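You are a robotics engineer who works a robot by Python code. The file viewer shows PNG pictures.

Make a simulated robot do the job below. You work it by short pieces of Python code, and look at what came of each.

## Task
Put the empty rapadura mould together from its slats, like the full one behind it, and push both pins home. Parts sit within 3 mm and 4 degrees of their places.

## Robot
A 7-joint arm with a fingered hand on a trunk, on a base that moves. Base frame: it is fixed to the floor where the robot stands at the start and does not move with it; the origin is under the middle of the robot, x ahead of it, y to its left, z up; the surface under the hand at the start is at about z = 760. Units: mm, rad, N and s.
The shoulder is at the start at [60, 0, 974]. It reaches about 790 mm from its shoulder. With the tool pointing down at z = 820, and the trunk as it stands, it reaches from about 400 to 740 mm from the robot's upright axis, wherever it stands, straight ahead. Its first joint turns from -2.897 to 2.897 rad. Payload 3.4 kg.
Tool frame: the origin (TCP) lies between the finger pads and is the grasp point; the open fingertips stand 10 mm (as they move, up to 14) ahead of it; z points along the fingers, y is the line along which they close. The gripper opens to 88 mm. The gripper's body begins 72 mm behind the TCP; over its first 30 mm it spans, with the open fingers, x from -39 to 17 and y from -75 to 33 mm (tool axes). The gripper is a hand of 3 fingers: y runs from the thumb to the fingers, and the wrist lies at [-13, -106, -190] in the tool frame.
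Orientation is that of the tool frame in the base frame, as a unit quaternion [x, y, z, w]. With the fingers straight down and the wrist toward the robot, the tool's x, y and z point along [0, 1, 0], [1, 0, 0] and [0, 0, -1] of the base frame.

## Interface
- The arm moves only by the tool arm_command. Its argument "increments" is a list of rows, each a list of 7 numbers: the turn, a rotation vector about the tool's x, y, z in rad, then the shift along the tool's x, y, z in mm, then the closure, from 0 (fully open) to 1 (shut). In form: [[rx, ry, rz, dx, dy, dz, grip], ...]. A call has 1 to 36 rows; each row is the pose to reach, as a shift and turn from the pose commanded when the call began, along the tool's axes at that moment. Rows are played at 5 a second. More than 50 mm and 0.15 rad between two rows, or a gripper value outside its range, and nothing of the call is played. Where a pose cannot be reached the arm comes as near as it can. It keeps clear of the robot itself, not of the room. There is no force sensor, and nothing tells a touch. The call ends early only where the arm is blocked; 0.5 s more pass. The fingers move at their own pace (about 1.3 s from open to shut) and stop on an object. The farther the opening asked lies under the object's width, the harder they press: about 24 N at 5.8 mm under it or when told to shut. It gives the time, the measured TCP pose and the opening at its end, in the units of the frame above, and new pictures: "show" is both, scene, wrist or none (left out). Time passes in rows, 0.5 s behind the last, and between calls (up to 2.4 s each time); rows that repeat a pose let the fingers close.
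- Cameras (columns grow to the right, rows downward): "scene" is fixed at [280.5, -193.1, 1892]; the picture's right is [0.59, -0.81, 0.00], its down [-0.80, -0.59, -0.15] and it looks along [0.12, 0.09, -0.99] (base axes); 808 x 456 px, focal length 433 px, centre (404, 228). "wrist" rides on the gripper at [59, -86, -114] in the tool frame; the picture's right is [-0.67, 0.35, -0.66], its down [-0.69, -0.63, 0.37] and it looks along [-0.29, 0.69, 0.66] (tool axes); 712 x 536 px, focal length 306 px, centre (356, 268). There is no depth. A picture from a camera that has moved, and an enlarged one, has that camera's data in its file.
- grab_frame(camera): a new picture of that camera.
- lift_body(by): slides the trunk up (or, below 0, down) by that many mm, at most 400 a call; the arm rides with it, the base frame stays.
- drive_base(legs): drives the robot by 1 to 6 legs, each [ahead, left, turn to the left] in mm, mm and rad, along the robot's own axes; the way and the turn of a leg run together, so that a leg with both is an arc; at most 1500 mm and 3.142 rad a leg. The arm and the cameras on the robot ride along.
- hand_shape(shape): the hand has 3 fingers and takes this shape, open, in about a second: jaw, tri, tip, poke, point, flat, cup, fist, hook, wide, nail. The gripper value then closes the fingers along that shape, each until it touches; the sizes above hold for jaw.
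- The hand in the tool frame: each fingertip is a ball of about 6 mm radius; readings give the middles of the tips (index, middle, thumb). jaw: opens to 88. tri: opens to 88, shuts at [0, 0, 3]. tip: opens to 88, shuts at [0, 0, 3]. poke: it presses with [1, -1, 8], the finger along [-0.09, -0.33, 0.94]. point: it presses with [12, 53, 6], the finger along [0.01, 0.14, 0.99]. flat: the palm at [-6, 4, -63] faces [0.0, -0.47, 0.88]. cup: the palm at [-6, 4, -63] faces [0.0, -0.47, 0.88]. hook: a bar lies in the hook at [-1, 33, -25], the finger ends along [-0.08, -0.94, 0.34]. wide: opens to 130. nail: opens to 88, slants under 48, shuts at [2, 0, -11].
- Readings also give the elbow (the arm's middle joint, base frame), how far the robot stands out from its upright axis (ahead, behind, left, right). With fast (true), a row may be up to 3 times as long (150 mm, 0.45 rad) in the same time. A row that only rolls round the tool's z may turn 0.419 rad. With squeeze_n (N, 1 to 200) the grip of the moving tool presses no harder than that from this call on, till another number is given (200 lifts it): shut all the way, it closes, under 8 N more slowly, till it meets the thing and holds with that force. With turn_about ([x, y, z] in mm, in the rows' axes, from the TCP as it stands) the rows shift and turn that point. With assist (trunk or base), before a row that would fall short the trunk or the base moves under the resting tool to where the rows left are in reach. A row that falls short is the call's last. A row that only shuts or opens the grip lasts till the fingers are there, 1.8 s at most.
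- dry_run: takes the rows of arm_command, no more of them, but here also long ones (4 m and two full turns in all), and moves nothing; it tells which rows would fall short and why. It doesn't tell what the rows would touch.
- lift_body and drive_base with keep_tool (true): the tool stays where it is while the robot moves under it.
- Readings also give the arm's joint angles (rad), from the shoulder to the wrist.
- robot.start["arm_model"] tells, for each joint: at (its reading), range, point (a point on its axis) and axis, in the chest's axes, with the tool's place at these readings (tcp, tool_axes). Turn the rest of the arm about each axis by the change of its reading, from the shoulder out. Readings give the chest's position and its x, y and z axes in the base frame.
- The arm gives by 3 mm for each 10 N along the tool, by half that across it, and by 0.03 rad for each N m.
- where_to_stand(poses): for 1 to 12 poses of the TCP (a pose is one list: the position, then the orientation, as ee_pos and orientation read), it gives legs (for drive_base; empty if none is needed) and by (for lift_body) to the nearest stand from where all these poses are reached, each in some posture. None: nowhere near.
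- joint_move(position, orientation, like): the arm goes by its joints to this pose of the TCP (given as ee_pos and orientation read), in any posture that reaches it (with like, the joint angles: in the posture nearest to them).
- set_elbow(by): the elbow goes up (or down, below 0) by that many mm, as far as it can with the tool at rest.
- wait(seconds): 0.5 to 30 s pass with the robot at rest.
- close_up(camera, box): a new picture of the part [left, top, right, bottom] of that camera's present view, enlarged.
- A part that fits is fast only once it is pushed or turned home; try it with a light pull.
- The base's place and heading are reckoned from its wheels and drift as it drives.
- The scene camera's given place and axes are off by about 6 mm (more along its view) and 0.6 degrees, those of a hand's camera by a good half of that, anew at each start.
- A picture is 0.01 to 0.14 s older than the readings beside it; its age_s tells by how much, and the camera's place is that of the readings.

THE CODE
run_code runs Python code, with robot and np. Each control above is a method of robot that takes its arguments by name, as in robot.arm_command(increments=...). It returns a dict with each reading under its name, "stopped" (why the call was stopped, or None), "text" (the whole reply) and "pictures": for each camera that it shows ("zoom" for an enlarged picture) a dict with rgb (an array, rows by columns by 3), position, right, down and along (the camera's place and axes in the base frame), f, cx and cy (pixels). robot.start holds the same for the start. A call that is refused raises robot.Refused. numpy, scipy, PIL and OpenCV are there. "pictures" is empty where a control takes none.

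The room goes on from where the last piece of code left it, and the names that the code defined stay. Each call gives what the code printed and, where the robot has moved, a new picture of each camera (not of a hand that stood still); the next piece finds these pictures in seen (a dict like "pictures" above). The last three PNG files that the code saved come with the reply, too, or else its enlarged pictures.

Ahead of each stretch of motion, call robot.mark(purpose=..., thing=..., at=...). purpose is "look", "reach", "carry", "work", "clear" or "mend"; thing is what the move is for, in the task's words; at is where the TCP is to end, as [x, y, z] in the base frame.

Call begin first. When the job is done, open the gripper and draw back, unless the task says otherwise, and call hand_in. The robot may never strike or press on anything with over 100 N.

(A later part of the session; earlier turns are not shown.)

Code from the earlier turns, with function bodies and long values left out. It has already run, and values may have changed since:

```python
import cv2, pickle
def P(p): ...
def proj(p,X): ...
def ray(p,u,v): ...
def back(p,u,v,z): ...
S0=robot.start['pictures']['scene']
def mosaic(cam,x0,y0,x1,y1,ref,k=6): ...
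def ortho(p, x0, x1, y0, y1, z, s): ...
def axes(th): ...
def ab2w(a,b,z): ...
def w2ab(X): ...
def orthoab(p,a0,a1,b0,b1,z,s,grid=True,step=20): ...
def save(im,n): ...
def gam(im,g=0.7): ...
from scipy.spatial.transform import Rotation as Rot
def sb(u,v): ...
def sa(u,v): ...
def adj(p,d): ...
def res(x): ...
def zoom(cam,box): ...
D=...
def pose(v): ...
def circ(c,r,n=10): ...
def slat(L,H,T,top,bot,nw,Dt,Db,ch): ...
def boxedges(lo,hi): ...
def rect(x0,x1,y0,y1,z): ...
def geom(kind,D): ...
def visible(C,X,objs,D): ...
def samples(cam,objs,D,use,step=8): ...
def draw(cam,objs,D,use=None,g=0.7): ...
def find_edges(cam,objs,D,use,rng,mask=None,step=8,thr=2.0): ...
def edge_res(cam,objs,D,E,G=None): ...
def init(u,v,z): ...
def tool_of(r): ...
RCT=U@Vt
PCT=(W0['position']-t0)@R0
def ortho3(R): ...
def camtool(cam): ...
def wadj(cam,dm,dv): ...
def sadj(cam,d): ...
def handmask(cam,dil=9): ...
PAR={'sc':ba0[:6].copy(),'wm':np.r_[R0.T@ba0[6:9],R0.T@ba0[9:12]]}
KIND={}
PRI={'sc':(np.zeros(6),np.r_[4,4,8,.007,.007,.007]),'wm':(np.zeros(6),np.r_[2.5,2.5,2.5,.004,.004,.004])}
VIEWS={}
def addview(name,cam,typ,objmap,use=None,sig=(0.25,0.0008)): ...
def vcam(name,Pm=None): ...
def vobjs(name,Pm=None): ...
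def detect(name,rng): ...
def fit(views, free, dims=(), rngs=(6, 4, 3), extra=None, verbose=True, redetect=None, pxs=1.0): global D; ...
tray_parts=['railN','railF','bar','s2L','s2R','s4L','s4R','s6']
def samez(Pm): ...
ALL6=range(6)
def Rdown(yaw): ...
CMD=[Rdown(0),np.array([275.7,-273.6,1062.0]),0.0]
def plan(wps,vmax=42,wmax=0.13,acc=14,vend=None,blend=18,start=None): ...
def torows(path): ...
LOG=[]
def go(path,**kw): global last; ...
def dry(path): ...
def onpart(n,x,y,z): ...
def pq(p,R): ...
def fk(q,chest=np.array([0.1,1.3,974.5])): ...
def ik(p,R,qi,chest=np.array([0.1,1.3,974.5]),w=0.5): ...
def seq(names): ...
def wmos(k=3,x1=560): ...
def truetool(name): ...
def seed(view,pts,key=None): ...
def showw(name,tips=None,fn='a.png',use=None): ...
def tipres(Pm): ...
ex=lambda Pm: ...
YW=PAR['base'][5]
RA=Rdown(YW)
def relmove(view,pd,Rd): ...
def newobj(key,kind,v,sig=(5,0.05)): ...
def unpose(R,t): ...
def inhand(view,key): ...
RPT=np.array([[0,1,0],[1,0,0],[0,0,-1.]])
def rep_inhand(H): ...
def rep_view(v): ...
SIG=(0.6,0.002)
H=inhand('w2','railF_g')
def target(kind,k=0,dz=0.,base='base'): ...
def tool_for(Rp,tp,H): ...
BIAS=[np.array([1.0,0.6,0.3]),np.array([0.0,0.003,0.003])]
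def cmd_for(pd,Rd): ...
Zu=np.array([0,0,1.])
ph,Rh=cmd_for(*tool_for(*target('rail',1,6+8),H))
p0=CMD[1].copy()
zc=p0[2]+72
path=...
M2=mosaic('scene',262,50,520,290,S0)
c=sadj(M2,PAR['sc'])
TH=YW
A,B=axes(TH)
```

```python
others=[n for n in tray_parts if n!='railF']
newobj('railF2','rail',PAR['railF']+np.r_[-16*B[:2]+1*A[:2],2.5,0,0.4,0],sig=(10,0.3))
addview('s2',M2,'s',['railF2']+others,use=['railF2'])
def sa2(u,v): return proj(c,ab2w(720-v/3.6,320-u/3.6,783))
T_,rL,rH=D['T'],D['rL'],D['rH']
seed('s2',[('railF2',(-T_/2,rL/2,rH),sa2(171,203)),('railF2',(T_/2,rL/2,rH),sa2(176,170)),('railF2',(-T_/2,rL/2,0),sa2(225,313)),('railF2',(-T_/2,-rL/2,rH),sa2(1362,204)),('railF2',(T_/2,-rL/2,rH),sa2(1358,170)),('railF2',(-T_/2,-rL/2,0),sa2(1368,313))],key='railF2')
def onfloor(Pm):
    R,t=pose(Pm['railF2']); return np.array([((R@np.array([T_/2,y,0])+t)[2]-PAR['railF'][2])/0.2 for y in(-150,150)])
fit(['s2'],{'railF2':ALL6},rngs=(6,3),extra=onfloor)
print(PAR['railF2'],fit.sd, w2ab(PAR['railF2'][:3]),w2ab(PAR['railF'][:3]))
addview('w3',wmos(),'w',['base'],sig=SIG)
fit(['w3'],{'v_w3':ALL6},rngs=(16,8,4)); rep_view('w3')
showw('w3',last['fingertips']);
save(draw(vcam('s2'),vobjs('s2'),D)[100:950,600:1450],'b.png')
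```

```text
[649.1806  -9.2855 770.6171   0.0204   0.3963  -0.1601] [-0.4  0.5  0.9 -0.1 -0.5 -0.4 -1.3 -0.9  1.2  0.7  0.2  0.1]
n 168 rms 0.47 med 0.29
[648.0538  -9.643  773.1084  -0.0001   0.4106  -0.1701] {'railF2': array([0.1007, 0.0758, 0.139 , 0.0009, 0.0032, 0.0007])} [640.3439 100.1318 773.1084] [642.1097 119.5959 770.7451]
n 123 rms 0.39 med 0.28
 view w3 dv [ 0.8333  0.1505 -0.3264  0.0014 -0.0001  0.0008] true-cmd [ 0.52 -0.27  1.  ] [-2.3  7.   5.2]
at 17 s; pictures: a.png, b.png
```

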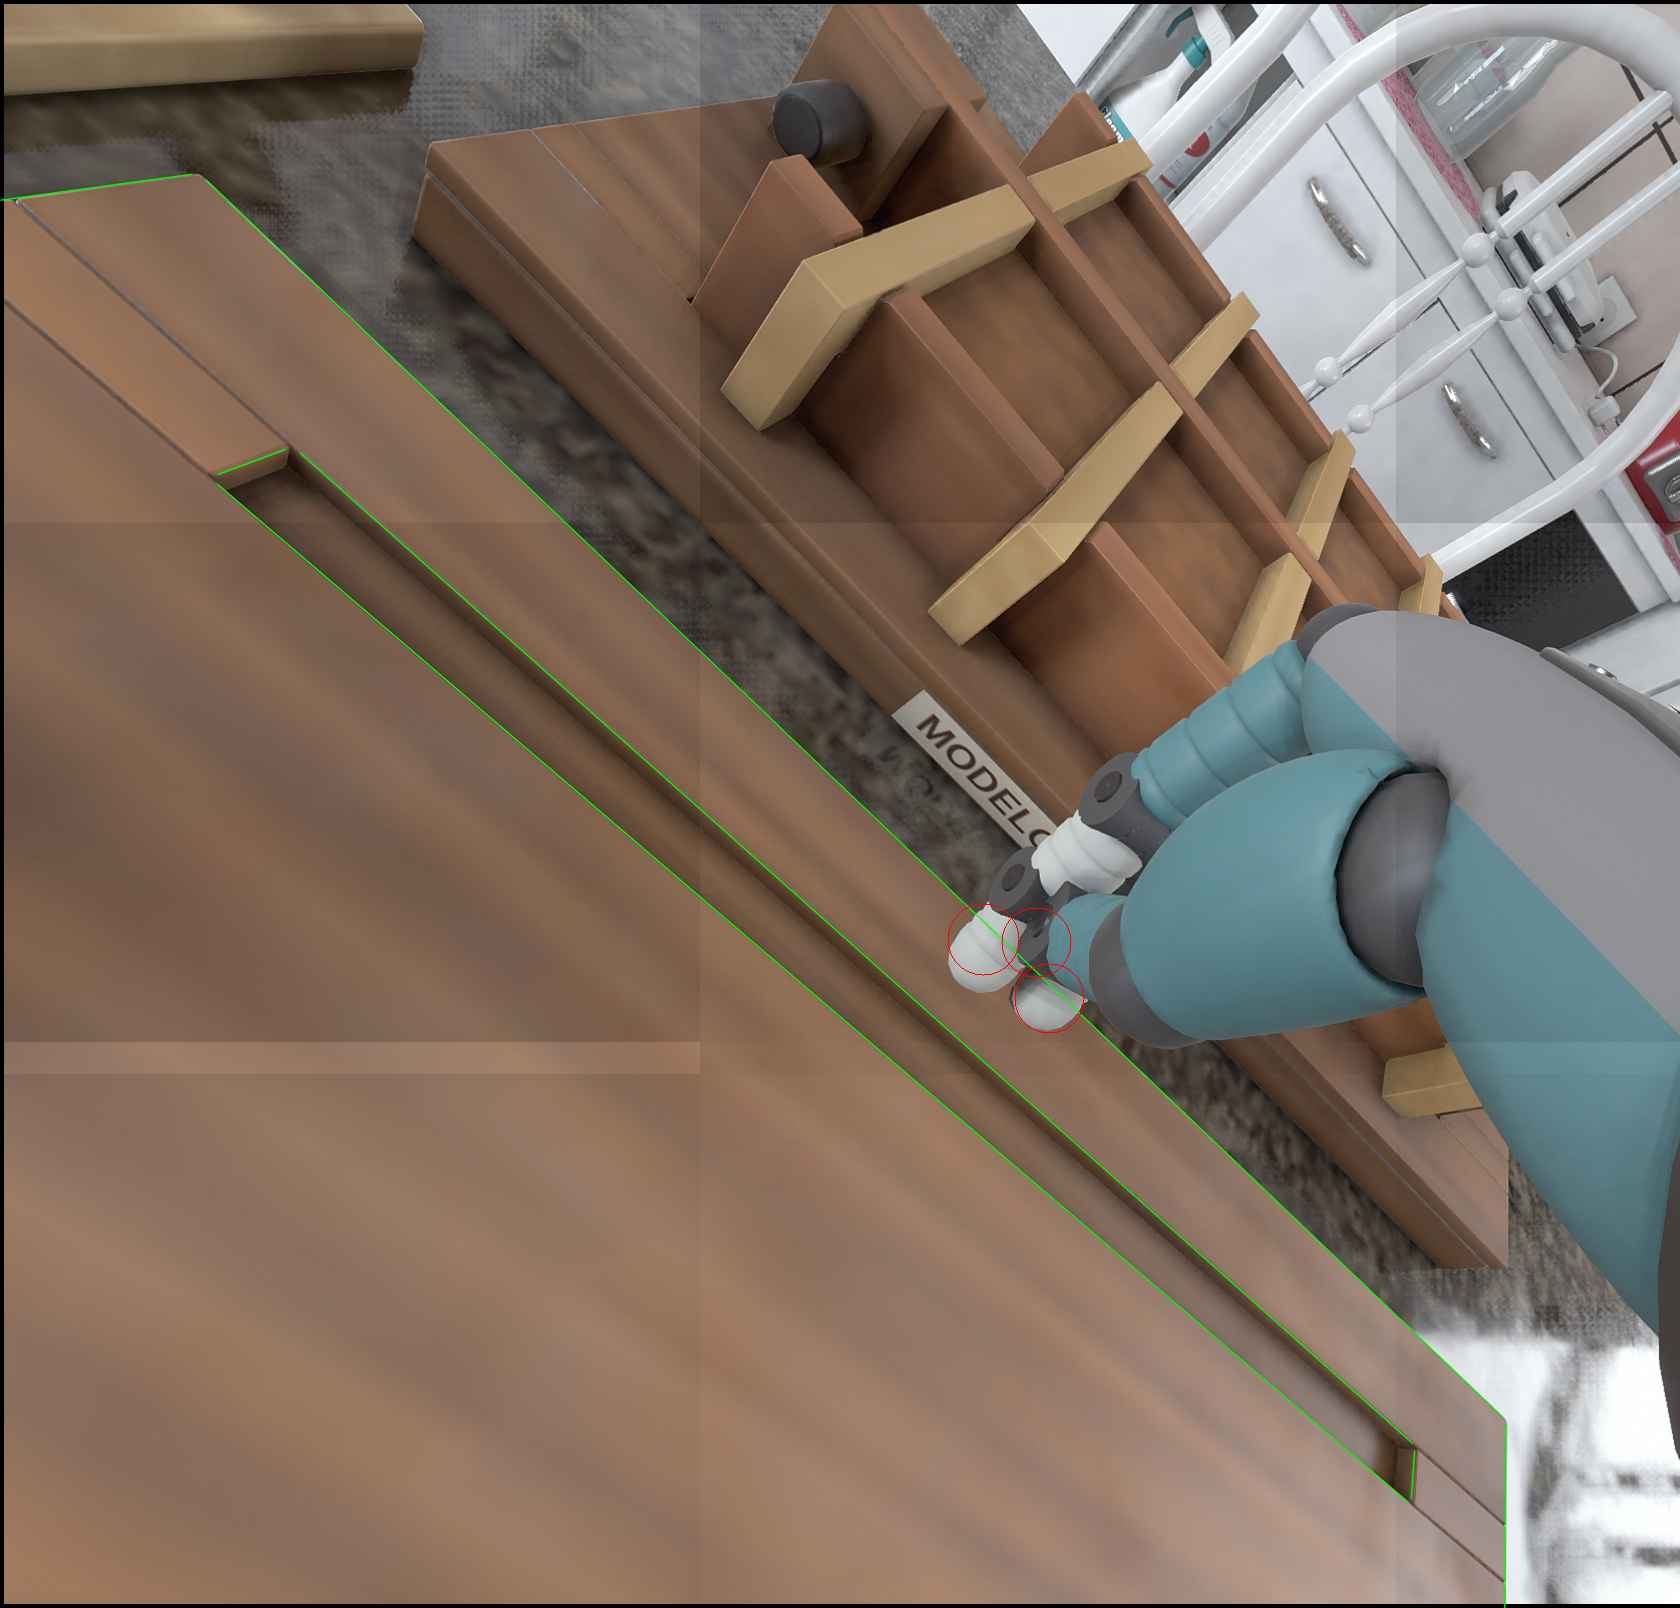

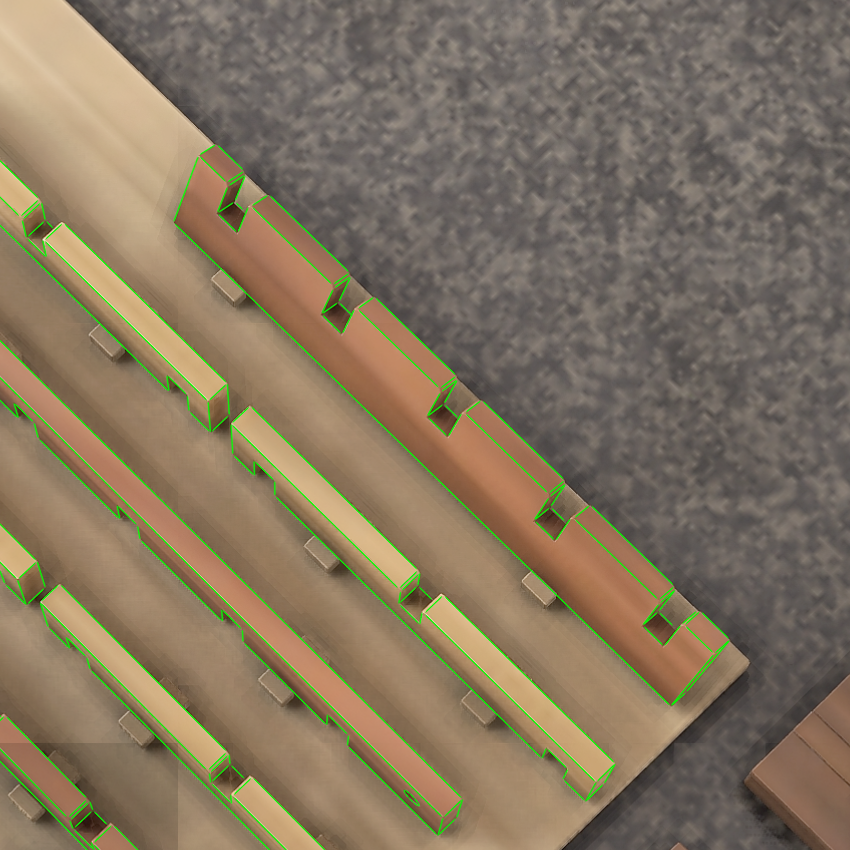

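```python
def toolcam(view):
    c=dict(VIEWS[view]['cam']); Rc=Rot.from_rotvec(PAR['wm'][3:]).as_matrix()@RCT; c['position']=PCT+PAR['wm'][:3]; c['right'],c['down'],c['along']=Rc.T; return c
def onx(c,u,v,x): d=ray(c,u,v); return (c['position']+d*(x-c['position'][0])/d[0]).round(1)
ct=toolcam('w2')
print('grip: idx DIP',onx(ct,1036,835,11),'PIP',onx(ct,1124,752,12),'prox end',onx(ct,1290,685,5),'thumb IP',onx(ct,990,1000,7.5),'thumb mcp',onx(ct,1130,1060,0),onx(ct,1130,1060,4))
print('open37: idx DIP',onx(ct,1070,779,11),'PIP',onx(ct,1150,707,12),'thumb IP',onx(ct,957,1080,7.5),'mcp',onx(ct,1125,1100,0))
print('shut: idx DIP',onx(ct,1012,880,12),'PIP',onx(ct,1108,786,13))
zz=zoom('scene',[470,230,605,306]); save(cv2.resize(gam(zz['rgb']),None,fx=1.8,fy=1.8,interpolation=cv2.INTER_CUBIC),'a.png')
save(cv2.resize(gam(VIEWS['w2']['cam']['rgb'][650:1150,880:1400]),None,fx=2.4,fy=2.4,interpolation=cv2.INTER_CUBIC),'b.png')
zz=zoom('wrist',[300,250,419,360]); save(cv2.resize(gam(zz['rgb']),None,fx=1.8,fy=1.8,interpolation=cv2.INTER_CUBIC),'c.png')
```

```text
grip: idx DIP [11.  17.  -5.6] PIP [ 12.   27.7 -23.4] prox end [  5.   35.2 -50.4] thumb IP [  7.5 -18.6 -12.6] thumb mcp [  0.  -29.  -38.1] [  4.  -33.2 -43.6]
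open37: idx DIP [11.  32.3 -6.4] PIP [ 12.   40.5 -24.3] thumb IP [  7.5 -32.5 -15. ] mcp [  0.  -34.7 -39.8]
shut: idx DIP [12.   3.4 -8.7] PIP [ 13.   15.7 -26. ]
at 17 s; pictures: a.png, b.png, c.png
```

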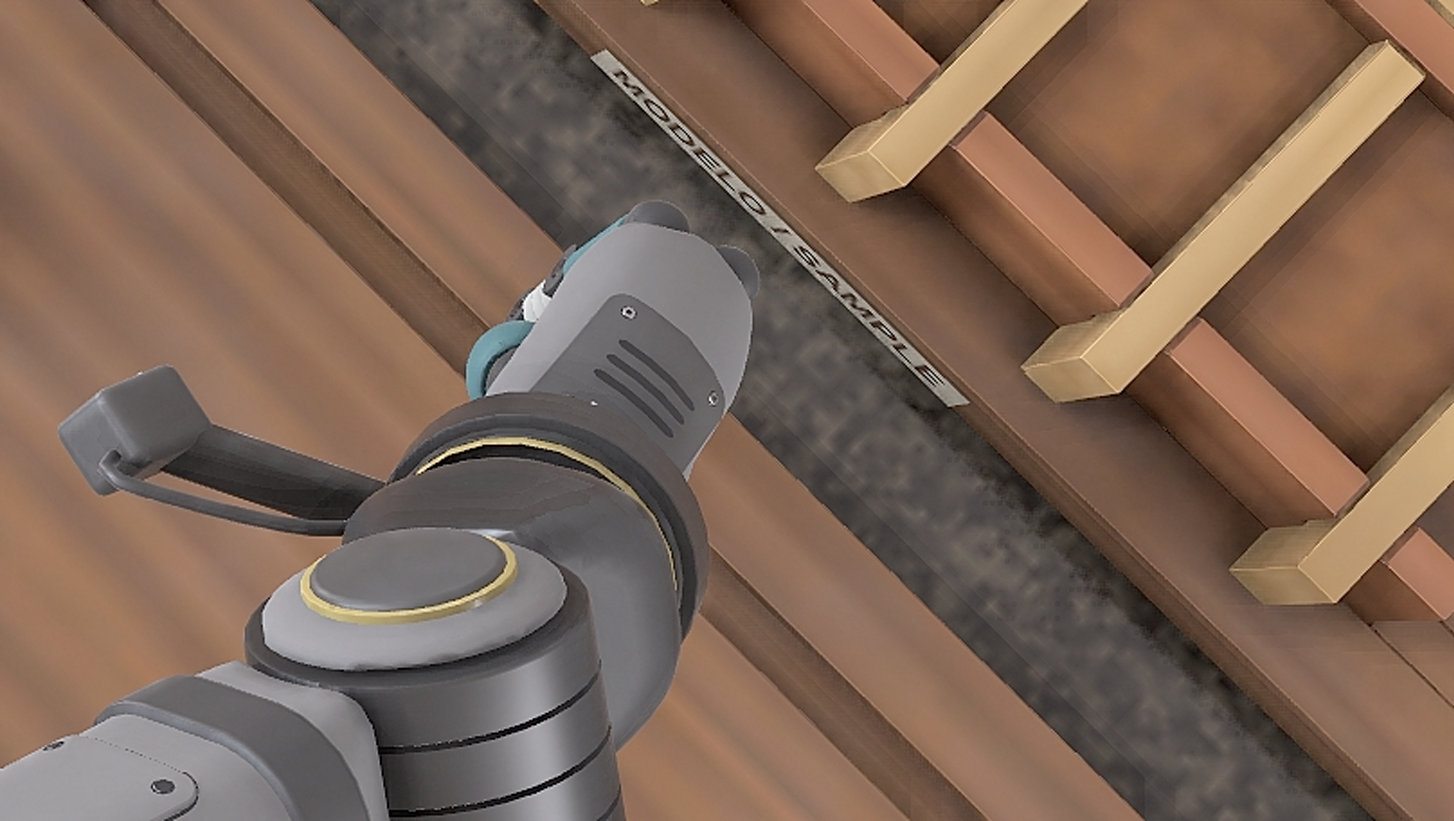

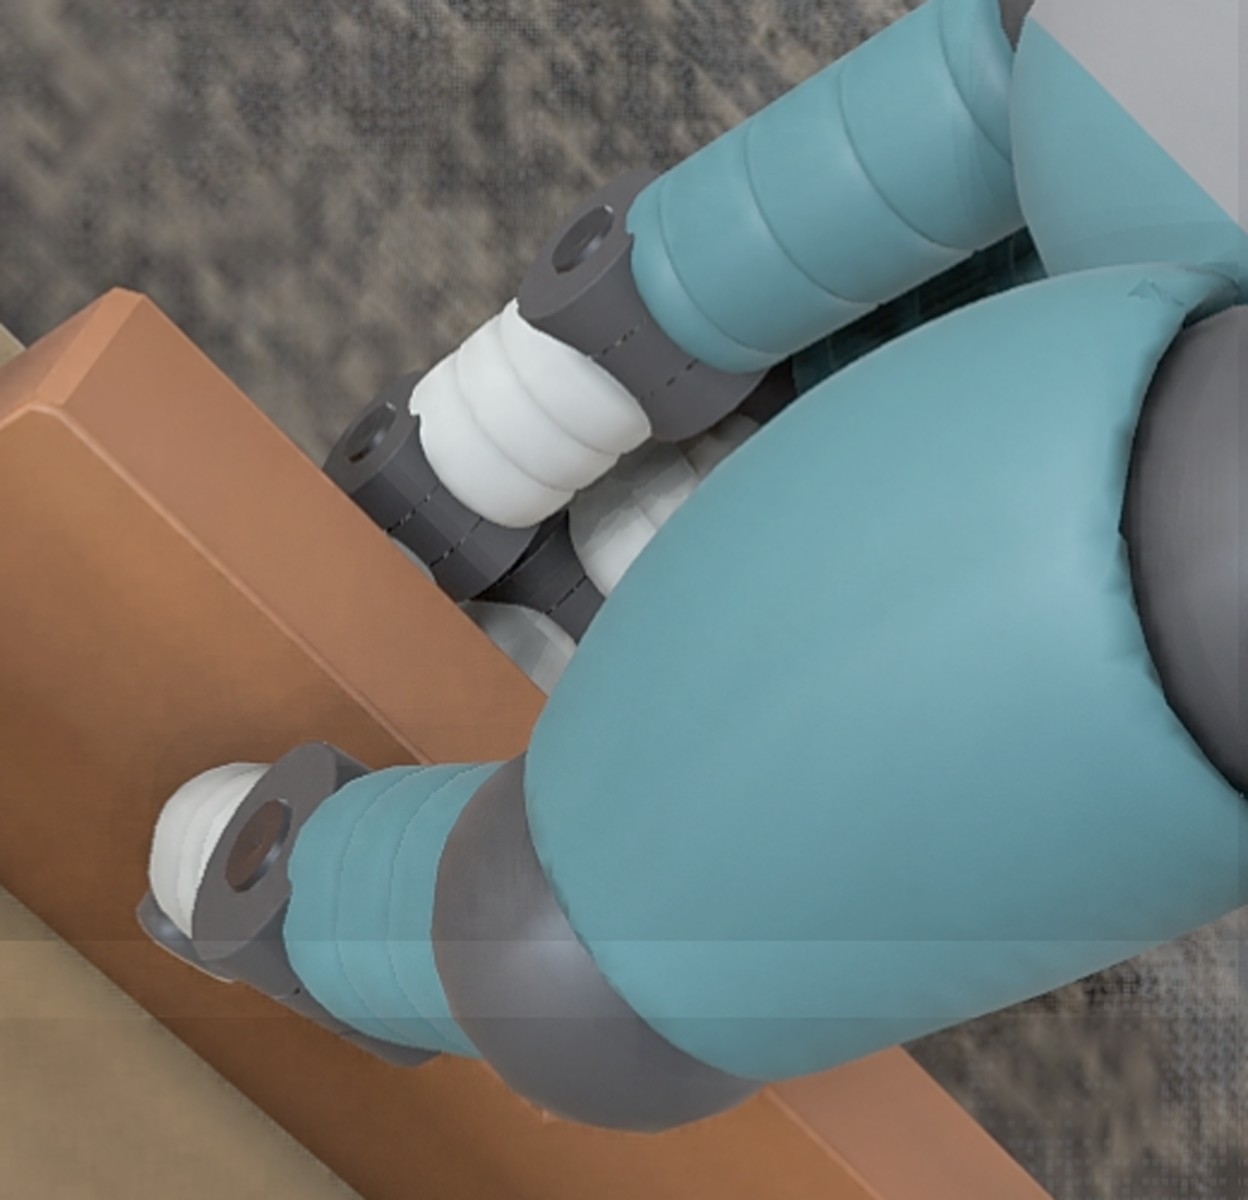

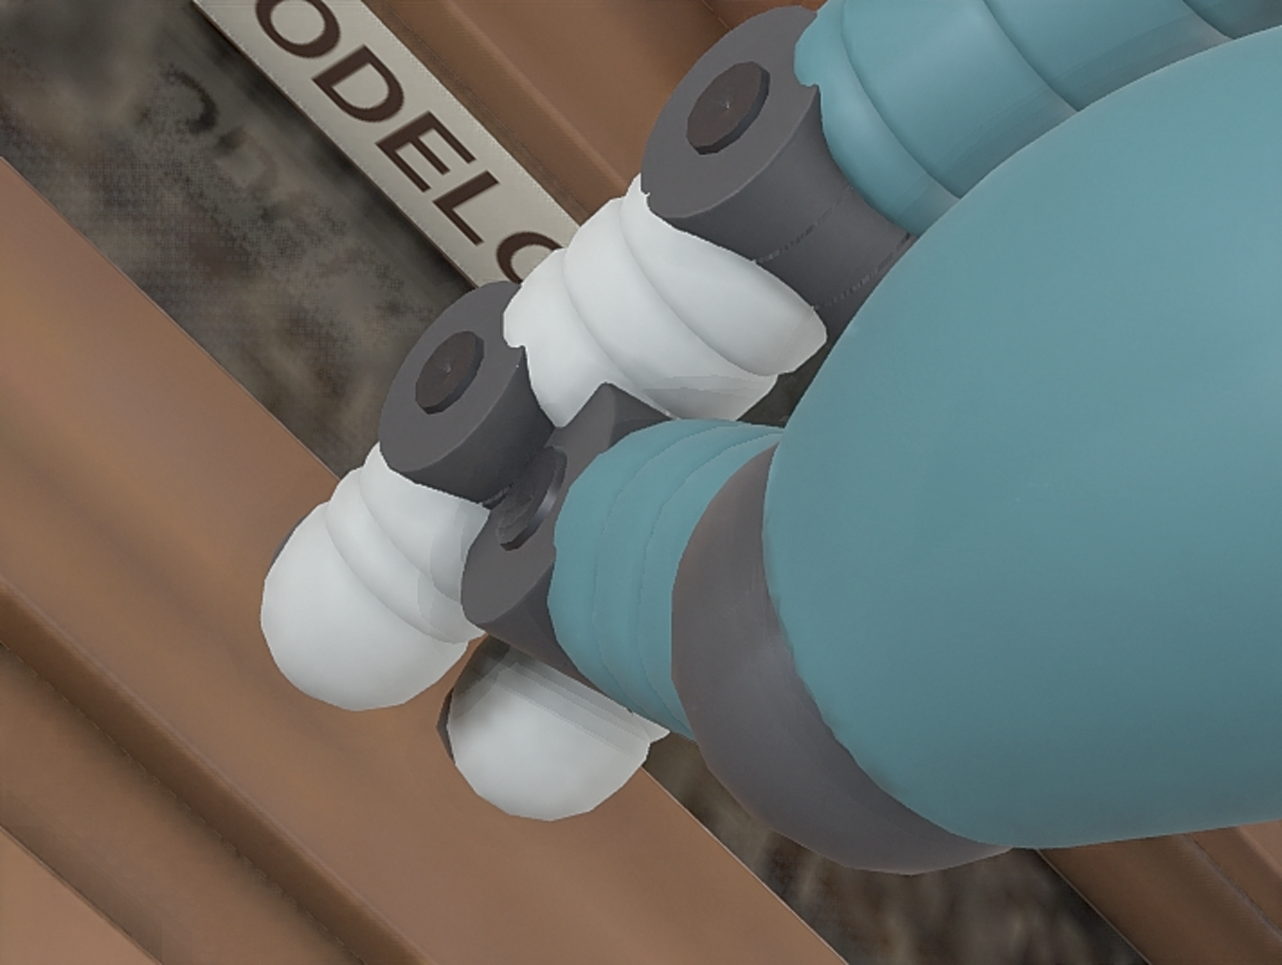

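```python
def grasp_pose(key,y,zc):
    R,t=pose(PAR[key]); return t+R@np.array([0,y,zc+2.5]),R@RPT.T
BIAS=[np.array([1.0,0.6,0.5]),np.array([-0.002,0.003,0.0035])]
gd,Rg=grasp_pose('railF2',0,17.5); p,R=cmd_for(gd,Rg); print(p,R)
pre=p-R[:,2]*45
q,e=ik(p,R,np.array(LOG[1][1]['joint angles'])); print(q,e); q,e=ik(pre,R,q); print(q,e)
p0=CMD[1].copy()
path=plan([(p0+50*Zu,CMD[0],0.9),(pre+np.r_[-15*A[:2]-60*B[:2],35],R,0.66),(pre,R,0.66),(p,R,0.68,15)],blend=[25,30,0]); print(len(path)); dry(path);
```

```text
[654.9215 -11.5912 790.9464] [[ 0.1727  0.9043 -0.3904]
 [ 0.985  -0.1576  0.0706]
 [ 0.0023 -0.3967 -0.9179]]
[ 0.1081  1.2701  0.2823  0.4649 -0.3186  1.1891  0.2046] 0.018056802945312898
[ 0.0913  1.3236  0.3798  0.2408 -0.4091  1.3138  0.1788] 12.044273304922369
16
would fall short: row 11, 12, 13, 14 (row 11: the arm is stretched; short by 26.0 mm and 0.017 rad; another posture of the arm reaches the last pose; with assist the robot looks for a place from which the rows are in reach)
fingertips at the last pose, as now bent (base frame): [[652.0, -7.0, 793.0], [653.0, -21.0, 790.0], [663.0, -15.0, 791.0]]
at 17 s; pictures: scene, wrist
```

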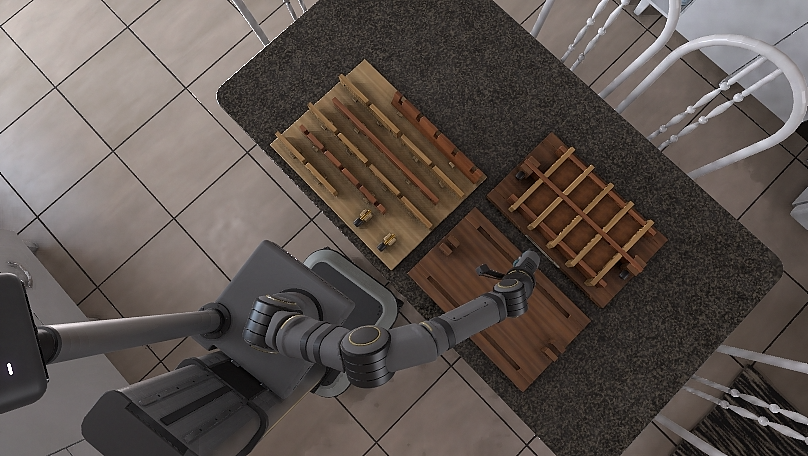

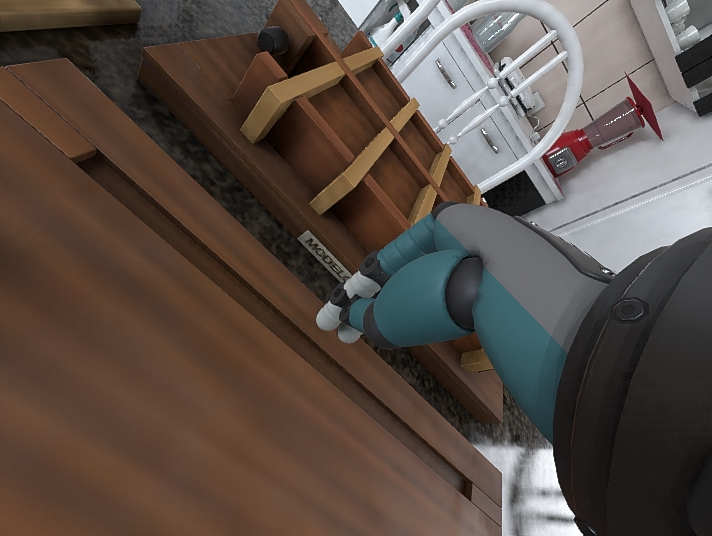

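```python
def tilt(R,ang): return R@Rot.from_rotvec([ang,0,0]).as_matrix()
Rf=tilt(R,-np.radians(2.5)); Rp=tilt(R,-np.radians(13.5)); print(Rf[:,2],Rp[:,2])
pre=p-R[:,2]*46
path1=plan([(p0+50*Zu,CMD[0],0.7),(pre+np.r_[-25*A[:2]-70*B[:2],35],tilt(R,-np.radians(19)),0.62),(pre,Rp,0.62)],blend=[25,35])
path2=plan([(p,Rf,0.66,15)],start=[Rp,pre,0.62])
d=dry(path1+path2)
if 'every row' in d['text']:
    robot.mark(purpose='mend',thing='far long slat',at=[float(x) for x in p])
    r=go(path1)
    addview('w4',wmos(),'w',['railF2','s2L','s2R'],sig=SIG)
    fit(['w4'],{'v_w4':ALL6},rngs=(16,8,4)); rep_view('w4')
    showw('w4',last['fingertips']);
```

```text
[-0.3506  0.0637 -0.9344] [-0.1685  0.0319 -0.9852]
every row is in reach
fingertips at the last pose, as now bent (base frame): [[652.0, -7.0, 792.0], [653.0, -21.0, 790.0], [663.0, -15.0, 791.0]]
rows 14 stopped None t 20.8 pos [672.8 -15.6 834.8] meas-cmd [-0.08 -0.76  1.63] rot(mrad) [-1.7 -0.   0.1] w 30.8
 tips [[5.2, 22.0, 4.1], [-8.6, 22.4, 2.7], [-0.3, -23.0, 3.0]] q [0.171, 0.977, 0.298, 0.902, -0.403, 0.836, 0.319] chest [0.7, 1.0, 974.1] base [-3.5, 1.1, 0.001]
n 200 rms 0.66 med 0.48
 view w4 dv [1.413  0.0999 0.38   0.002  0.0015 0.0018] true-cmd [1.26 0.22 0.44] [1.5 3.9 1.4]
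at 21 s; pictures: scene, wrist, a.png
```

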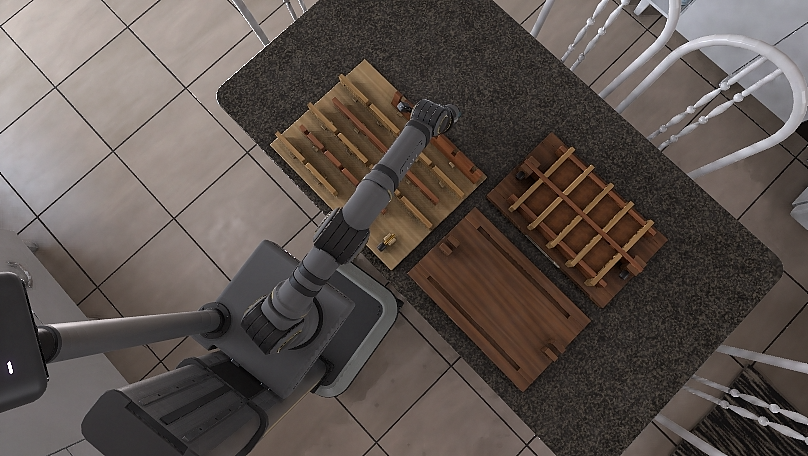

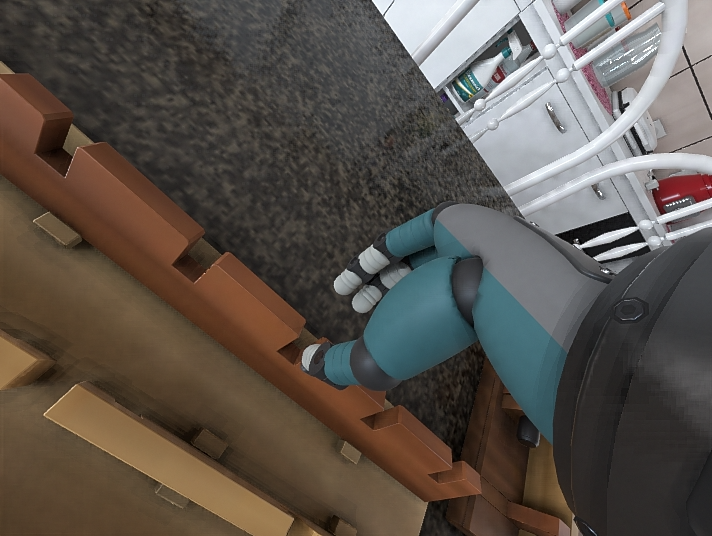

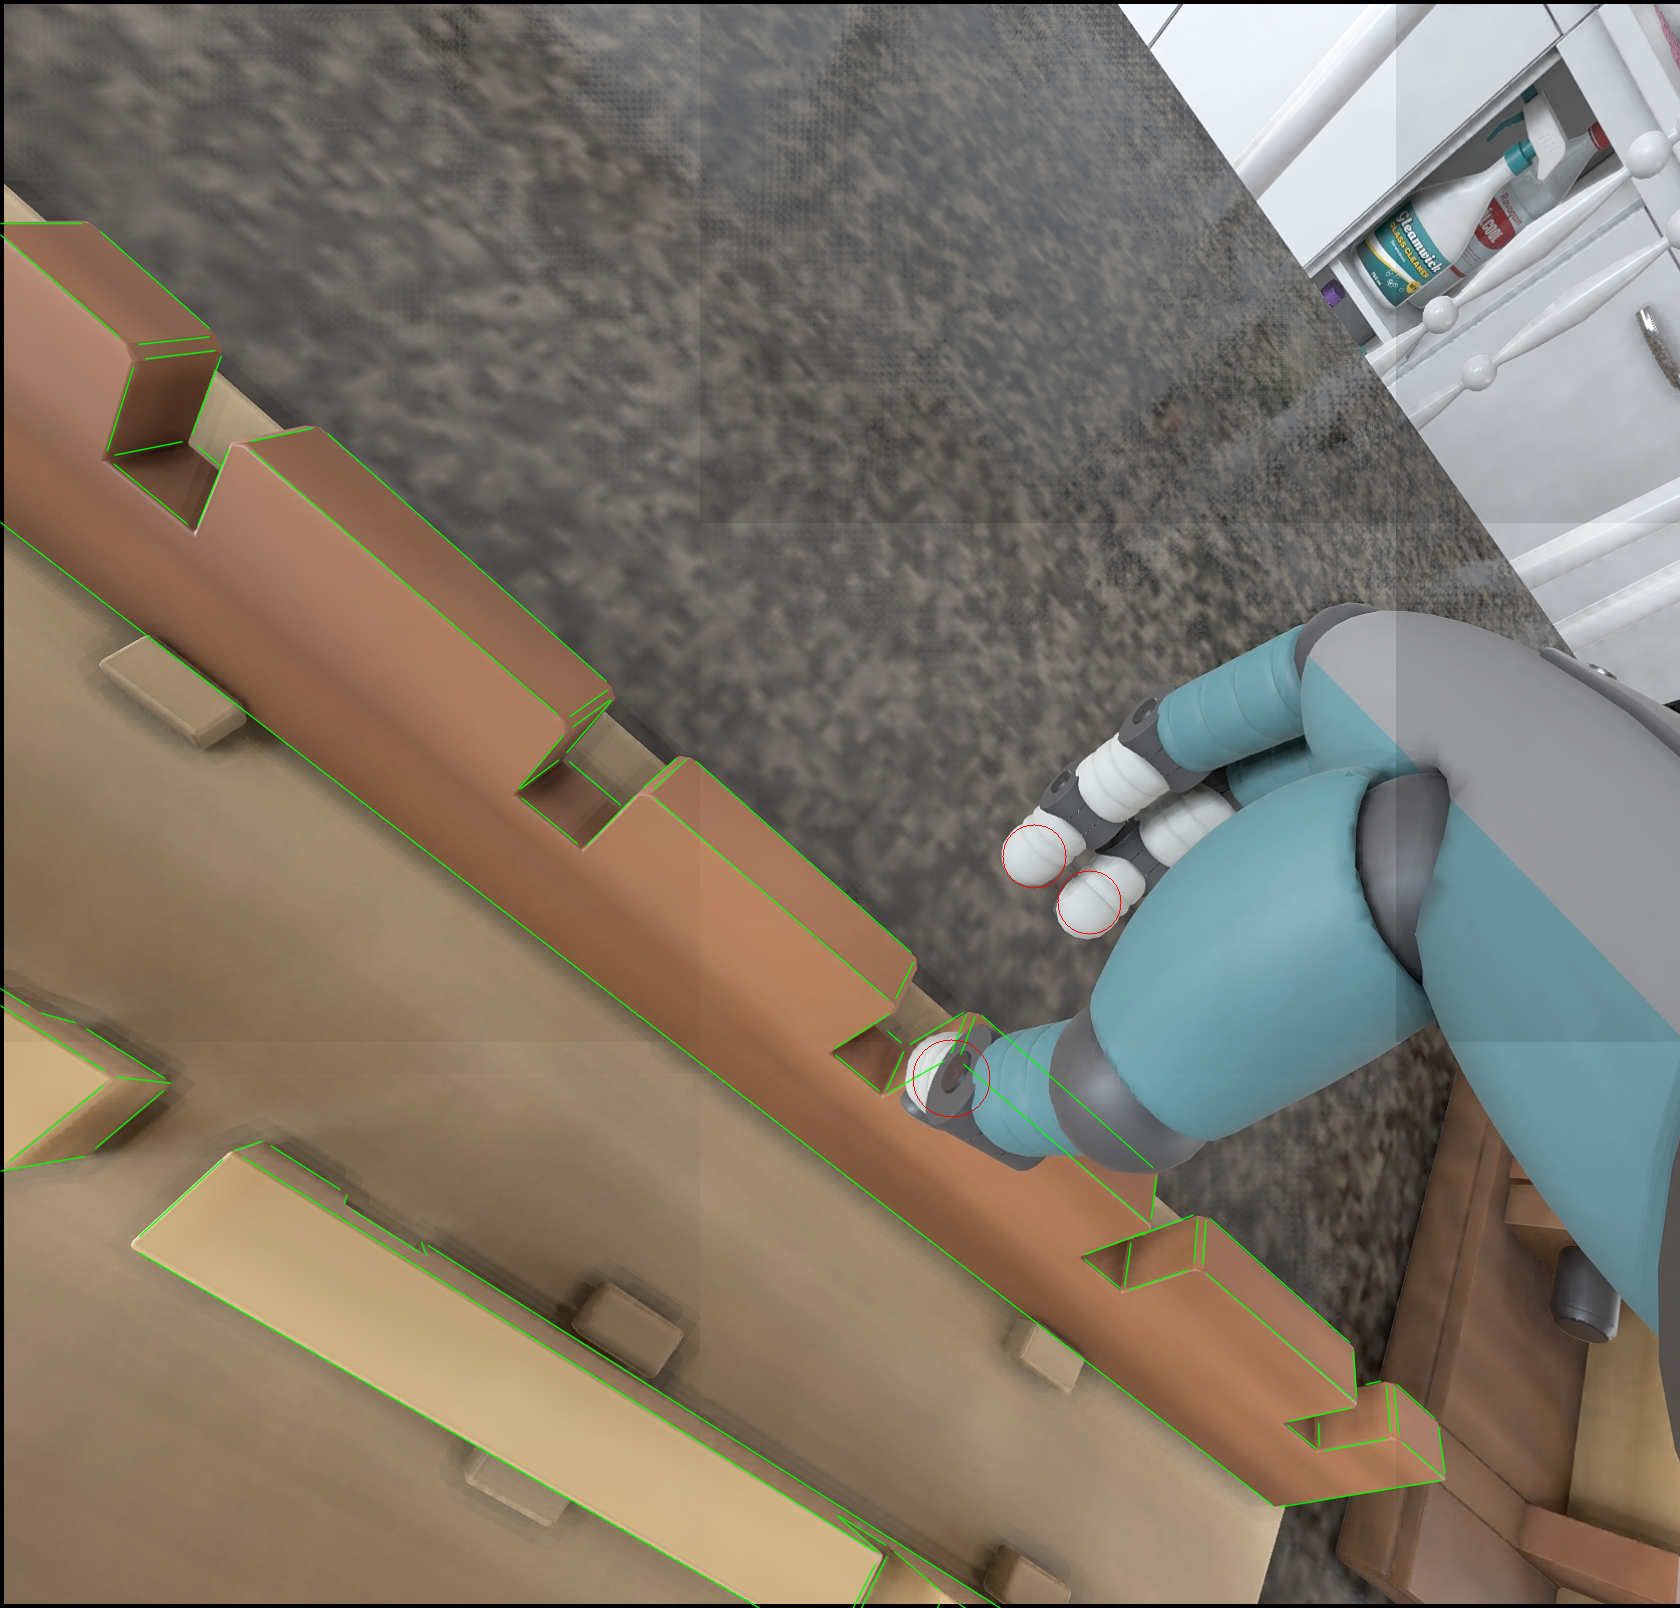

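```python
fit(['w4','s2'],{'v_w4':ALL6,'railF2':ALL6},rngs=(3,),extra=onfloor); print(PAR['railF2'])
gd,Rg=grasp_pose('railF2',0,17.5); p,R=relmove('w4',gd,tilt(Rg,-np.radians(2.5)))
path=plan([(p,R,0.68,15)],acc=10)
d=dry(path)
if 'every row' in d['text']:
    r=go(path+[(p,R,1.0)])
    newobj('railF_g2','rail',PAR['railF2'],sig=(5,0.1))
    addview('w5',wmos(),'w',['railF_g2','s2L','s2R'],sig=SIG)
    fit(['w5'],{'v_w5':ALL6,'railF_g2':ALL6},rngs=(16,8,4))
    print(PAR['railF_g2']-PAR['railF2']); rep_view('w5'); H=inhand('w5','railF_g2'); rep_inhand(H)
    showw('w5',last['fingertips']);
```

```text
n 366 rms 0.55 med 0.37
[648.0513  -9.7055 773.1962   0.       0.4075  -0.1698]
every row is in reach
fingertips at the last pose, as now bent (base frame): [[675.0, -10.0, 781.0], [673.0, -24.0, 781.0], [633.0, -8.0, 797.0]]
rows 7 stopped None t 24.8 pos [654.6  -9.7 791.7] meas-cmd [-0.07  1.58  0.6 ] rot(mrad) [-1.1 -2.6 -1.4] w 3.8
 tips [[5.6, 8.1, 4.4], [-9.5, 8.7, 3.0], [0.7, -9.7, 1.2]] q [0.145, 1.157, 0.312, 0.681, -0.367, 1.051, 0.255] chest [1.2, 1.0, 974.1] base [-3.5, 1.1, 0.001]
n 212 rms 0.66 med 0.41
[ 0.1576 -0.0422 -0.4418  0.0003 -0.0513 -0.0005]
 view w5 dv [ 1.0958  0.8854  0.3525  0.002  -0.0004  0.0011] true-cmd [1.67 0.83 0.61] [ 0.8  1.1 -1.2]
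 in hand: t [-0.7  -0.89 20.6 ] rot(mrad, tool axes) [-6.1 -0.5 -1.8]
at 25 s; pictures: scene, wrist, a.png
```

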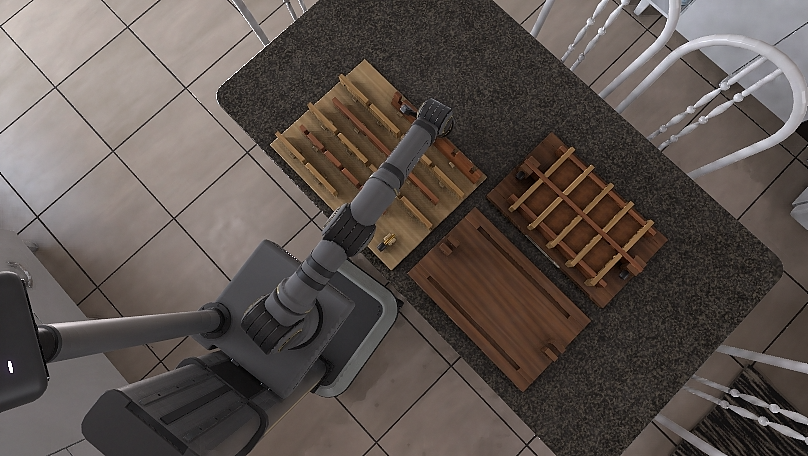

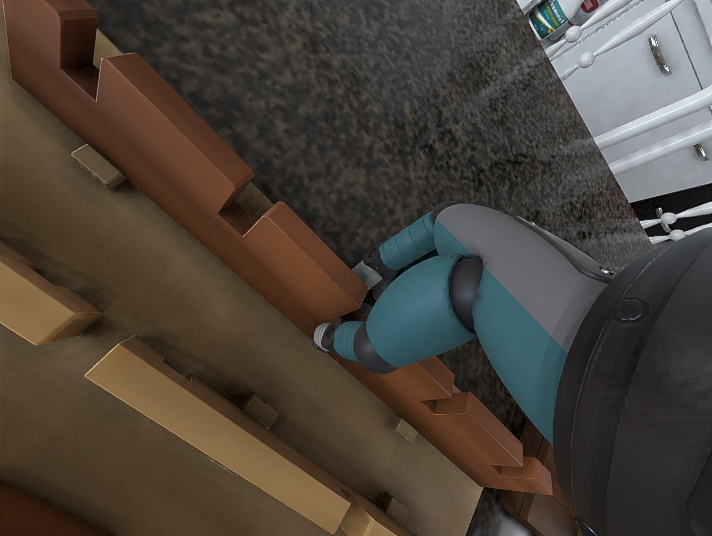

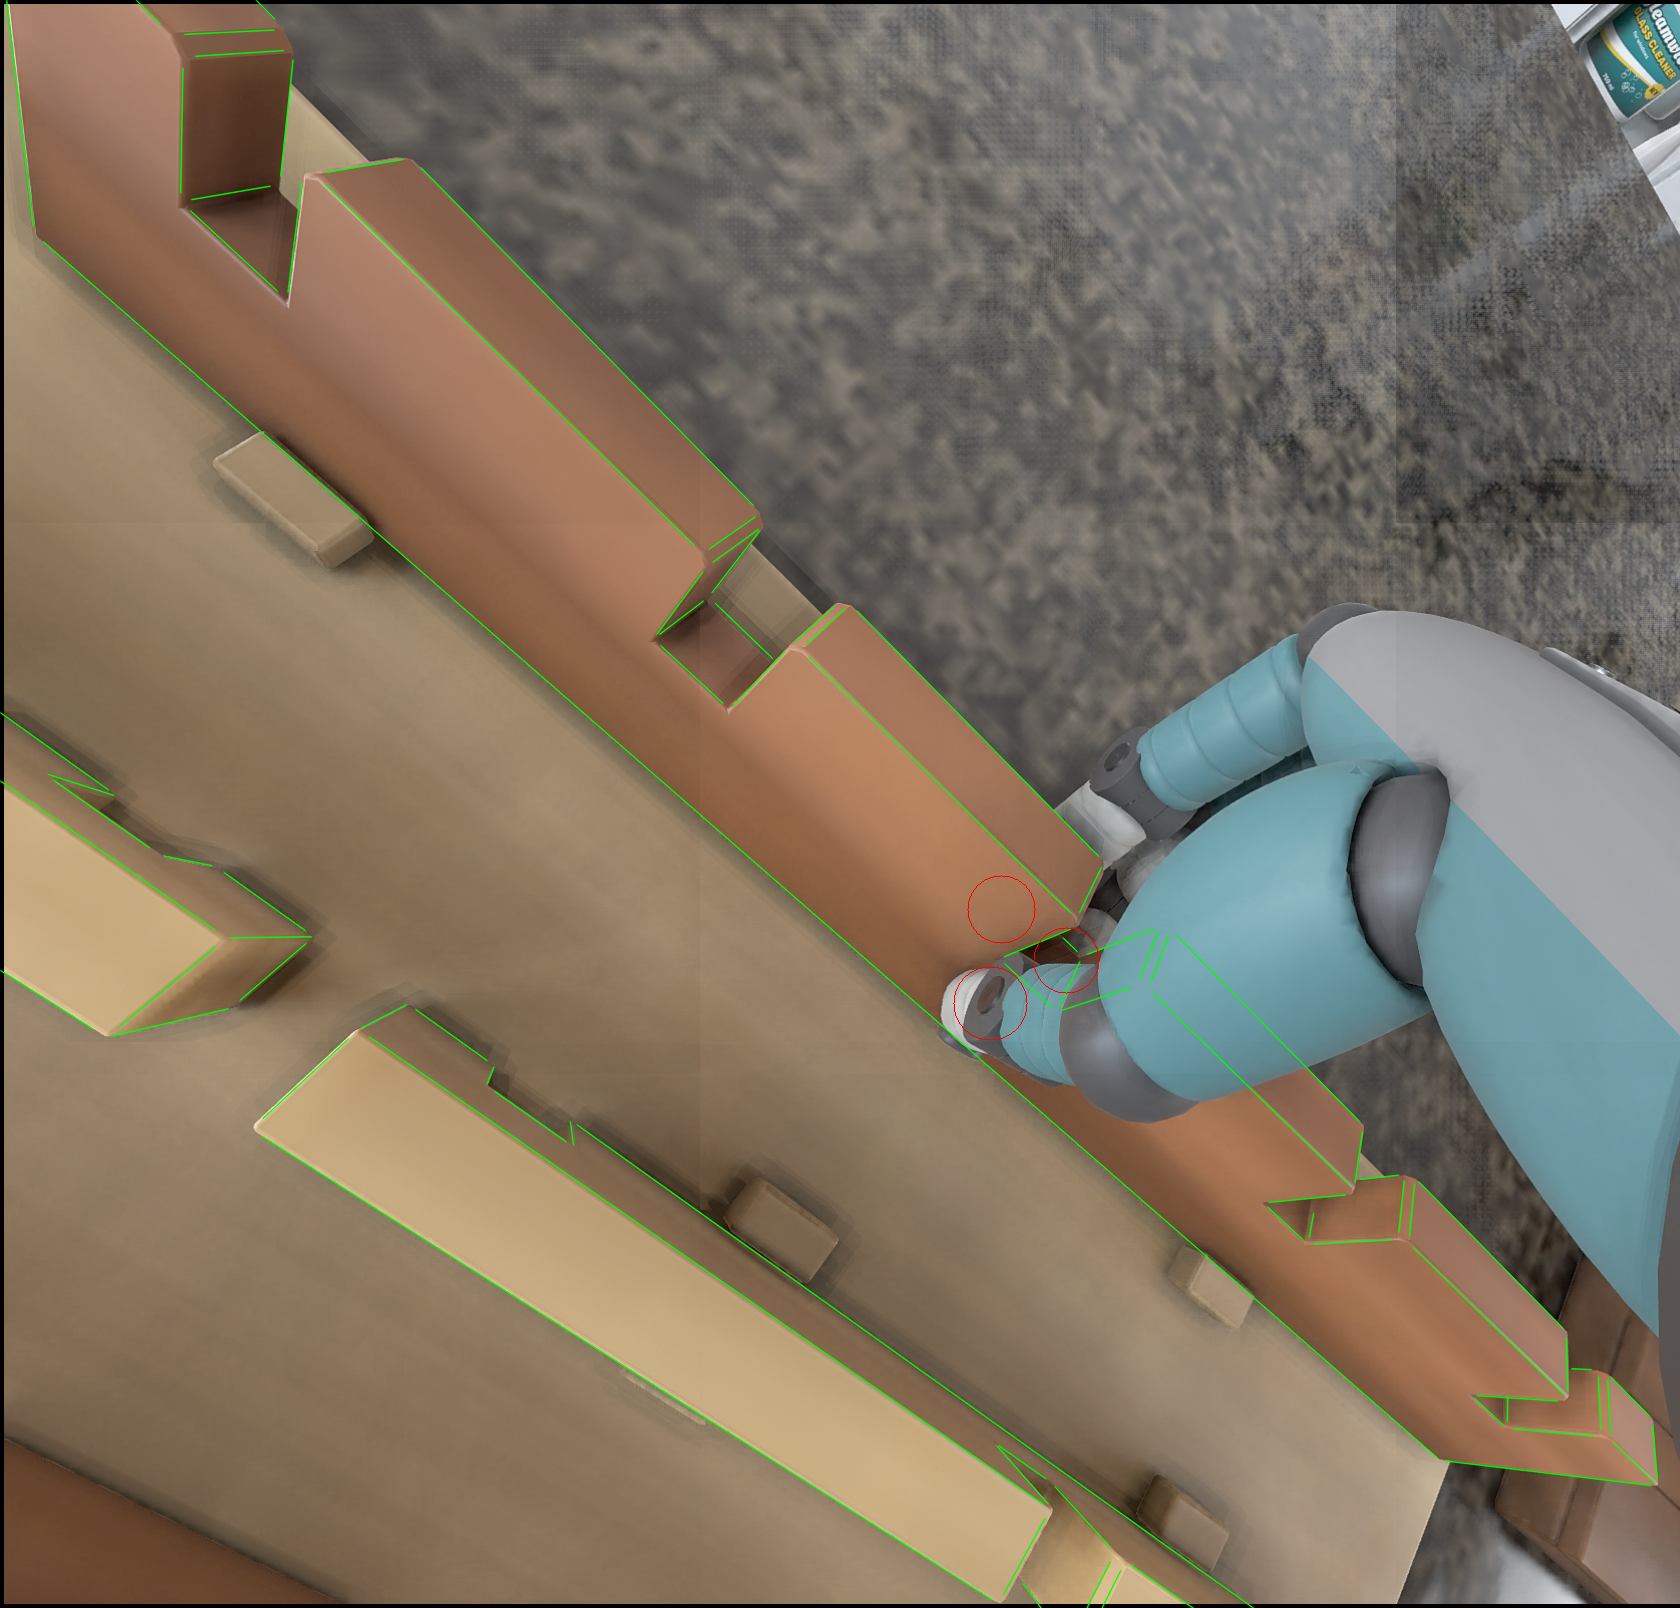

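```python
p0=CMD[1].copy(); Rup=Rot.from_rotvec(-BIAS[1]).as_matrix()@RA
p1=p0+22*Zu+3*A
robot.mark(purpose='carry',thing='far long slat',at=[float(x) for x in ph-27*Zu])
r=go(plan([(p0+9*Zu+2*A,tilt(CMD[0],-0.1),1),(p1,Rup,1)],vmax=30,wmax=0.11,acc=10,blend=10))
def heldobj(key,kind,view_cam,H):
    Rt,tt=camtool(view_cam); newobj(key,kind,unpose(Rt@H[0],tt+Rt@H[1]),sig=(8,0.1))
wm_=wmos(); heldobj('railF_h','rail',wm_,H)
addview('w6',wm_,'w',['railF_h','s2L','s2R'],sig=SIG)
fit(['w6'],{'v_w6':ALL6,'railF_h':ALL6},rngs=(24,12,6,4))
rep_view('w6'); H2=inhand('w6','railF_h'); rep_inhand(H2); print(PAR['railF_h'])
showw('w6',last['fingertips']);
```

```text
rows 6 stopped None t 26.4 pos [657.7 -13.1 815. ] meas-cmd [ 0.07 -1.31  1.9 ] rot(mrad) [2.1 1.2 2.2] w 3.5
 tips [[5.6, 7.1, 3.5], [-9.5, 8.7, 3.0], [0.2, -10.7, 1.3]] q [0.131, 0.787, 0.171, 1.333, -0.482, 0.421, 0.504] chest [0.7, 1.0, 974.1] base [-3.5, 1.1, 0.001]
n 189 rms 0.64 med 0.33
 view w6 dv [ 0.3421  0.539   0.7119  0.0007 -0.0009  0.0006] true-cmd [ 0.63 -0.18  0.4 ] [2.5 5.9 1.8]
 in hand: t [-0.94 -1.58 20.8 ] rot(mrad, tool axes) [27.1 -5.2 -6.4]
[656.4847 -12.5411 792.6965  -0.0012   0.0306  -0.1652]
at 26 s; pictures: scene, wrist, a.png
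```

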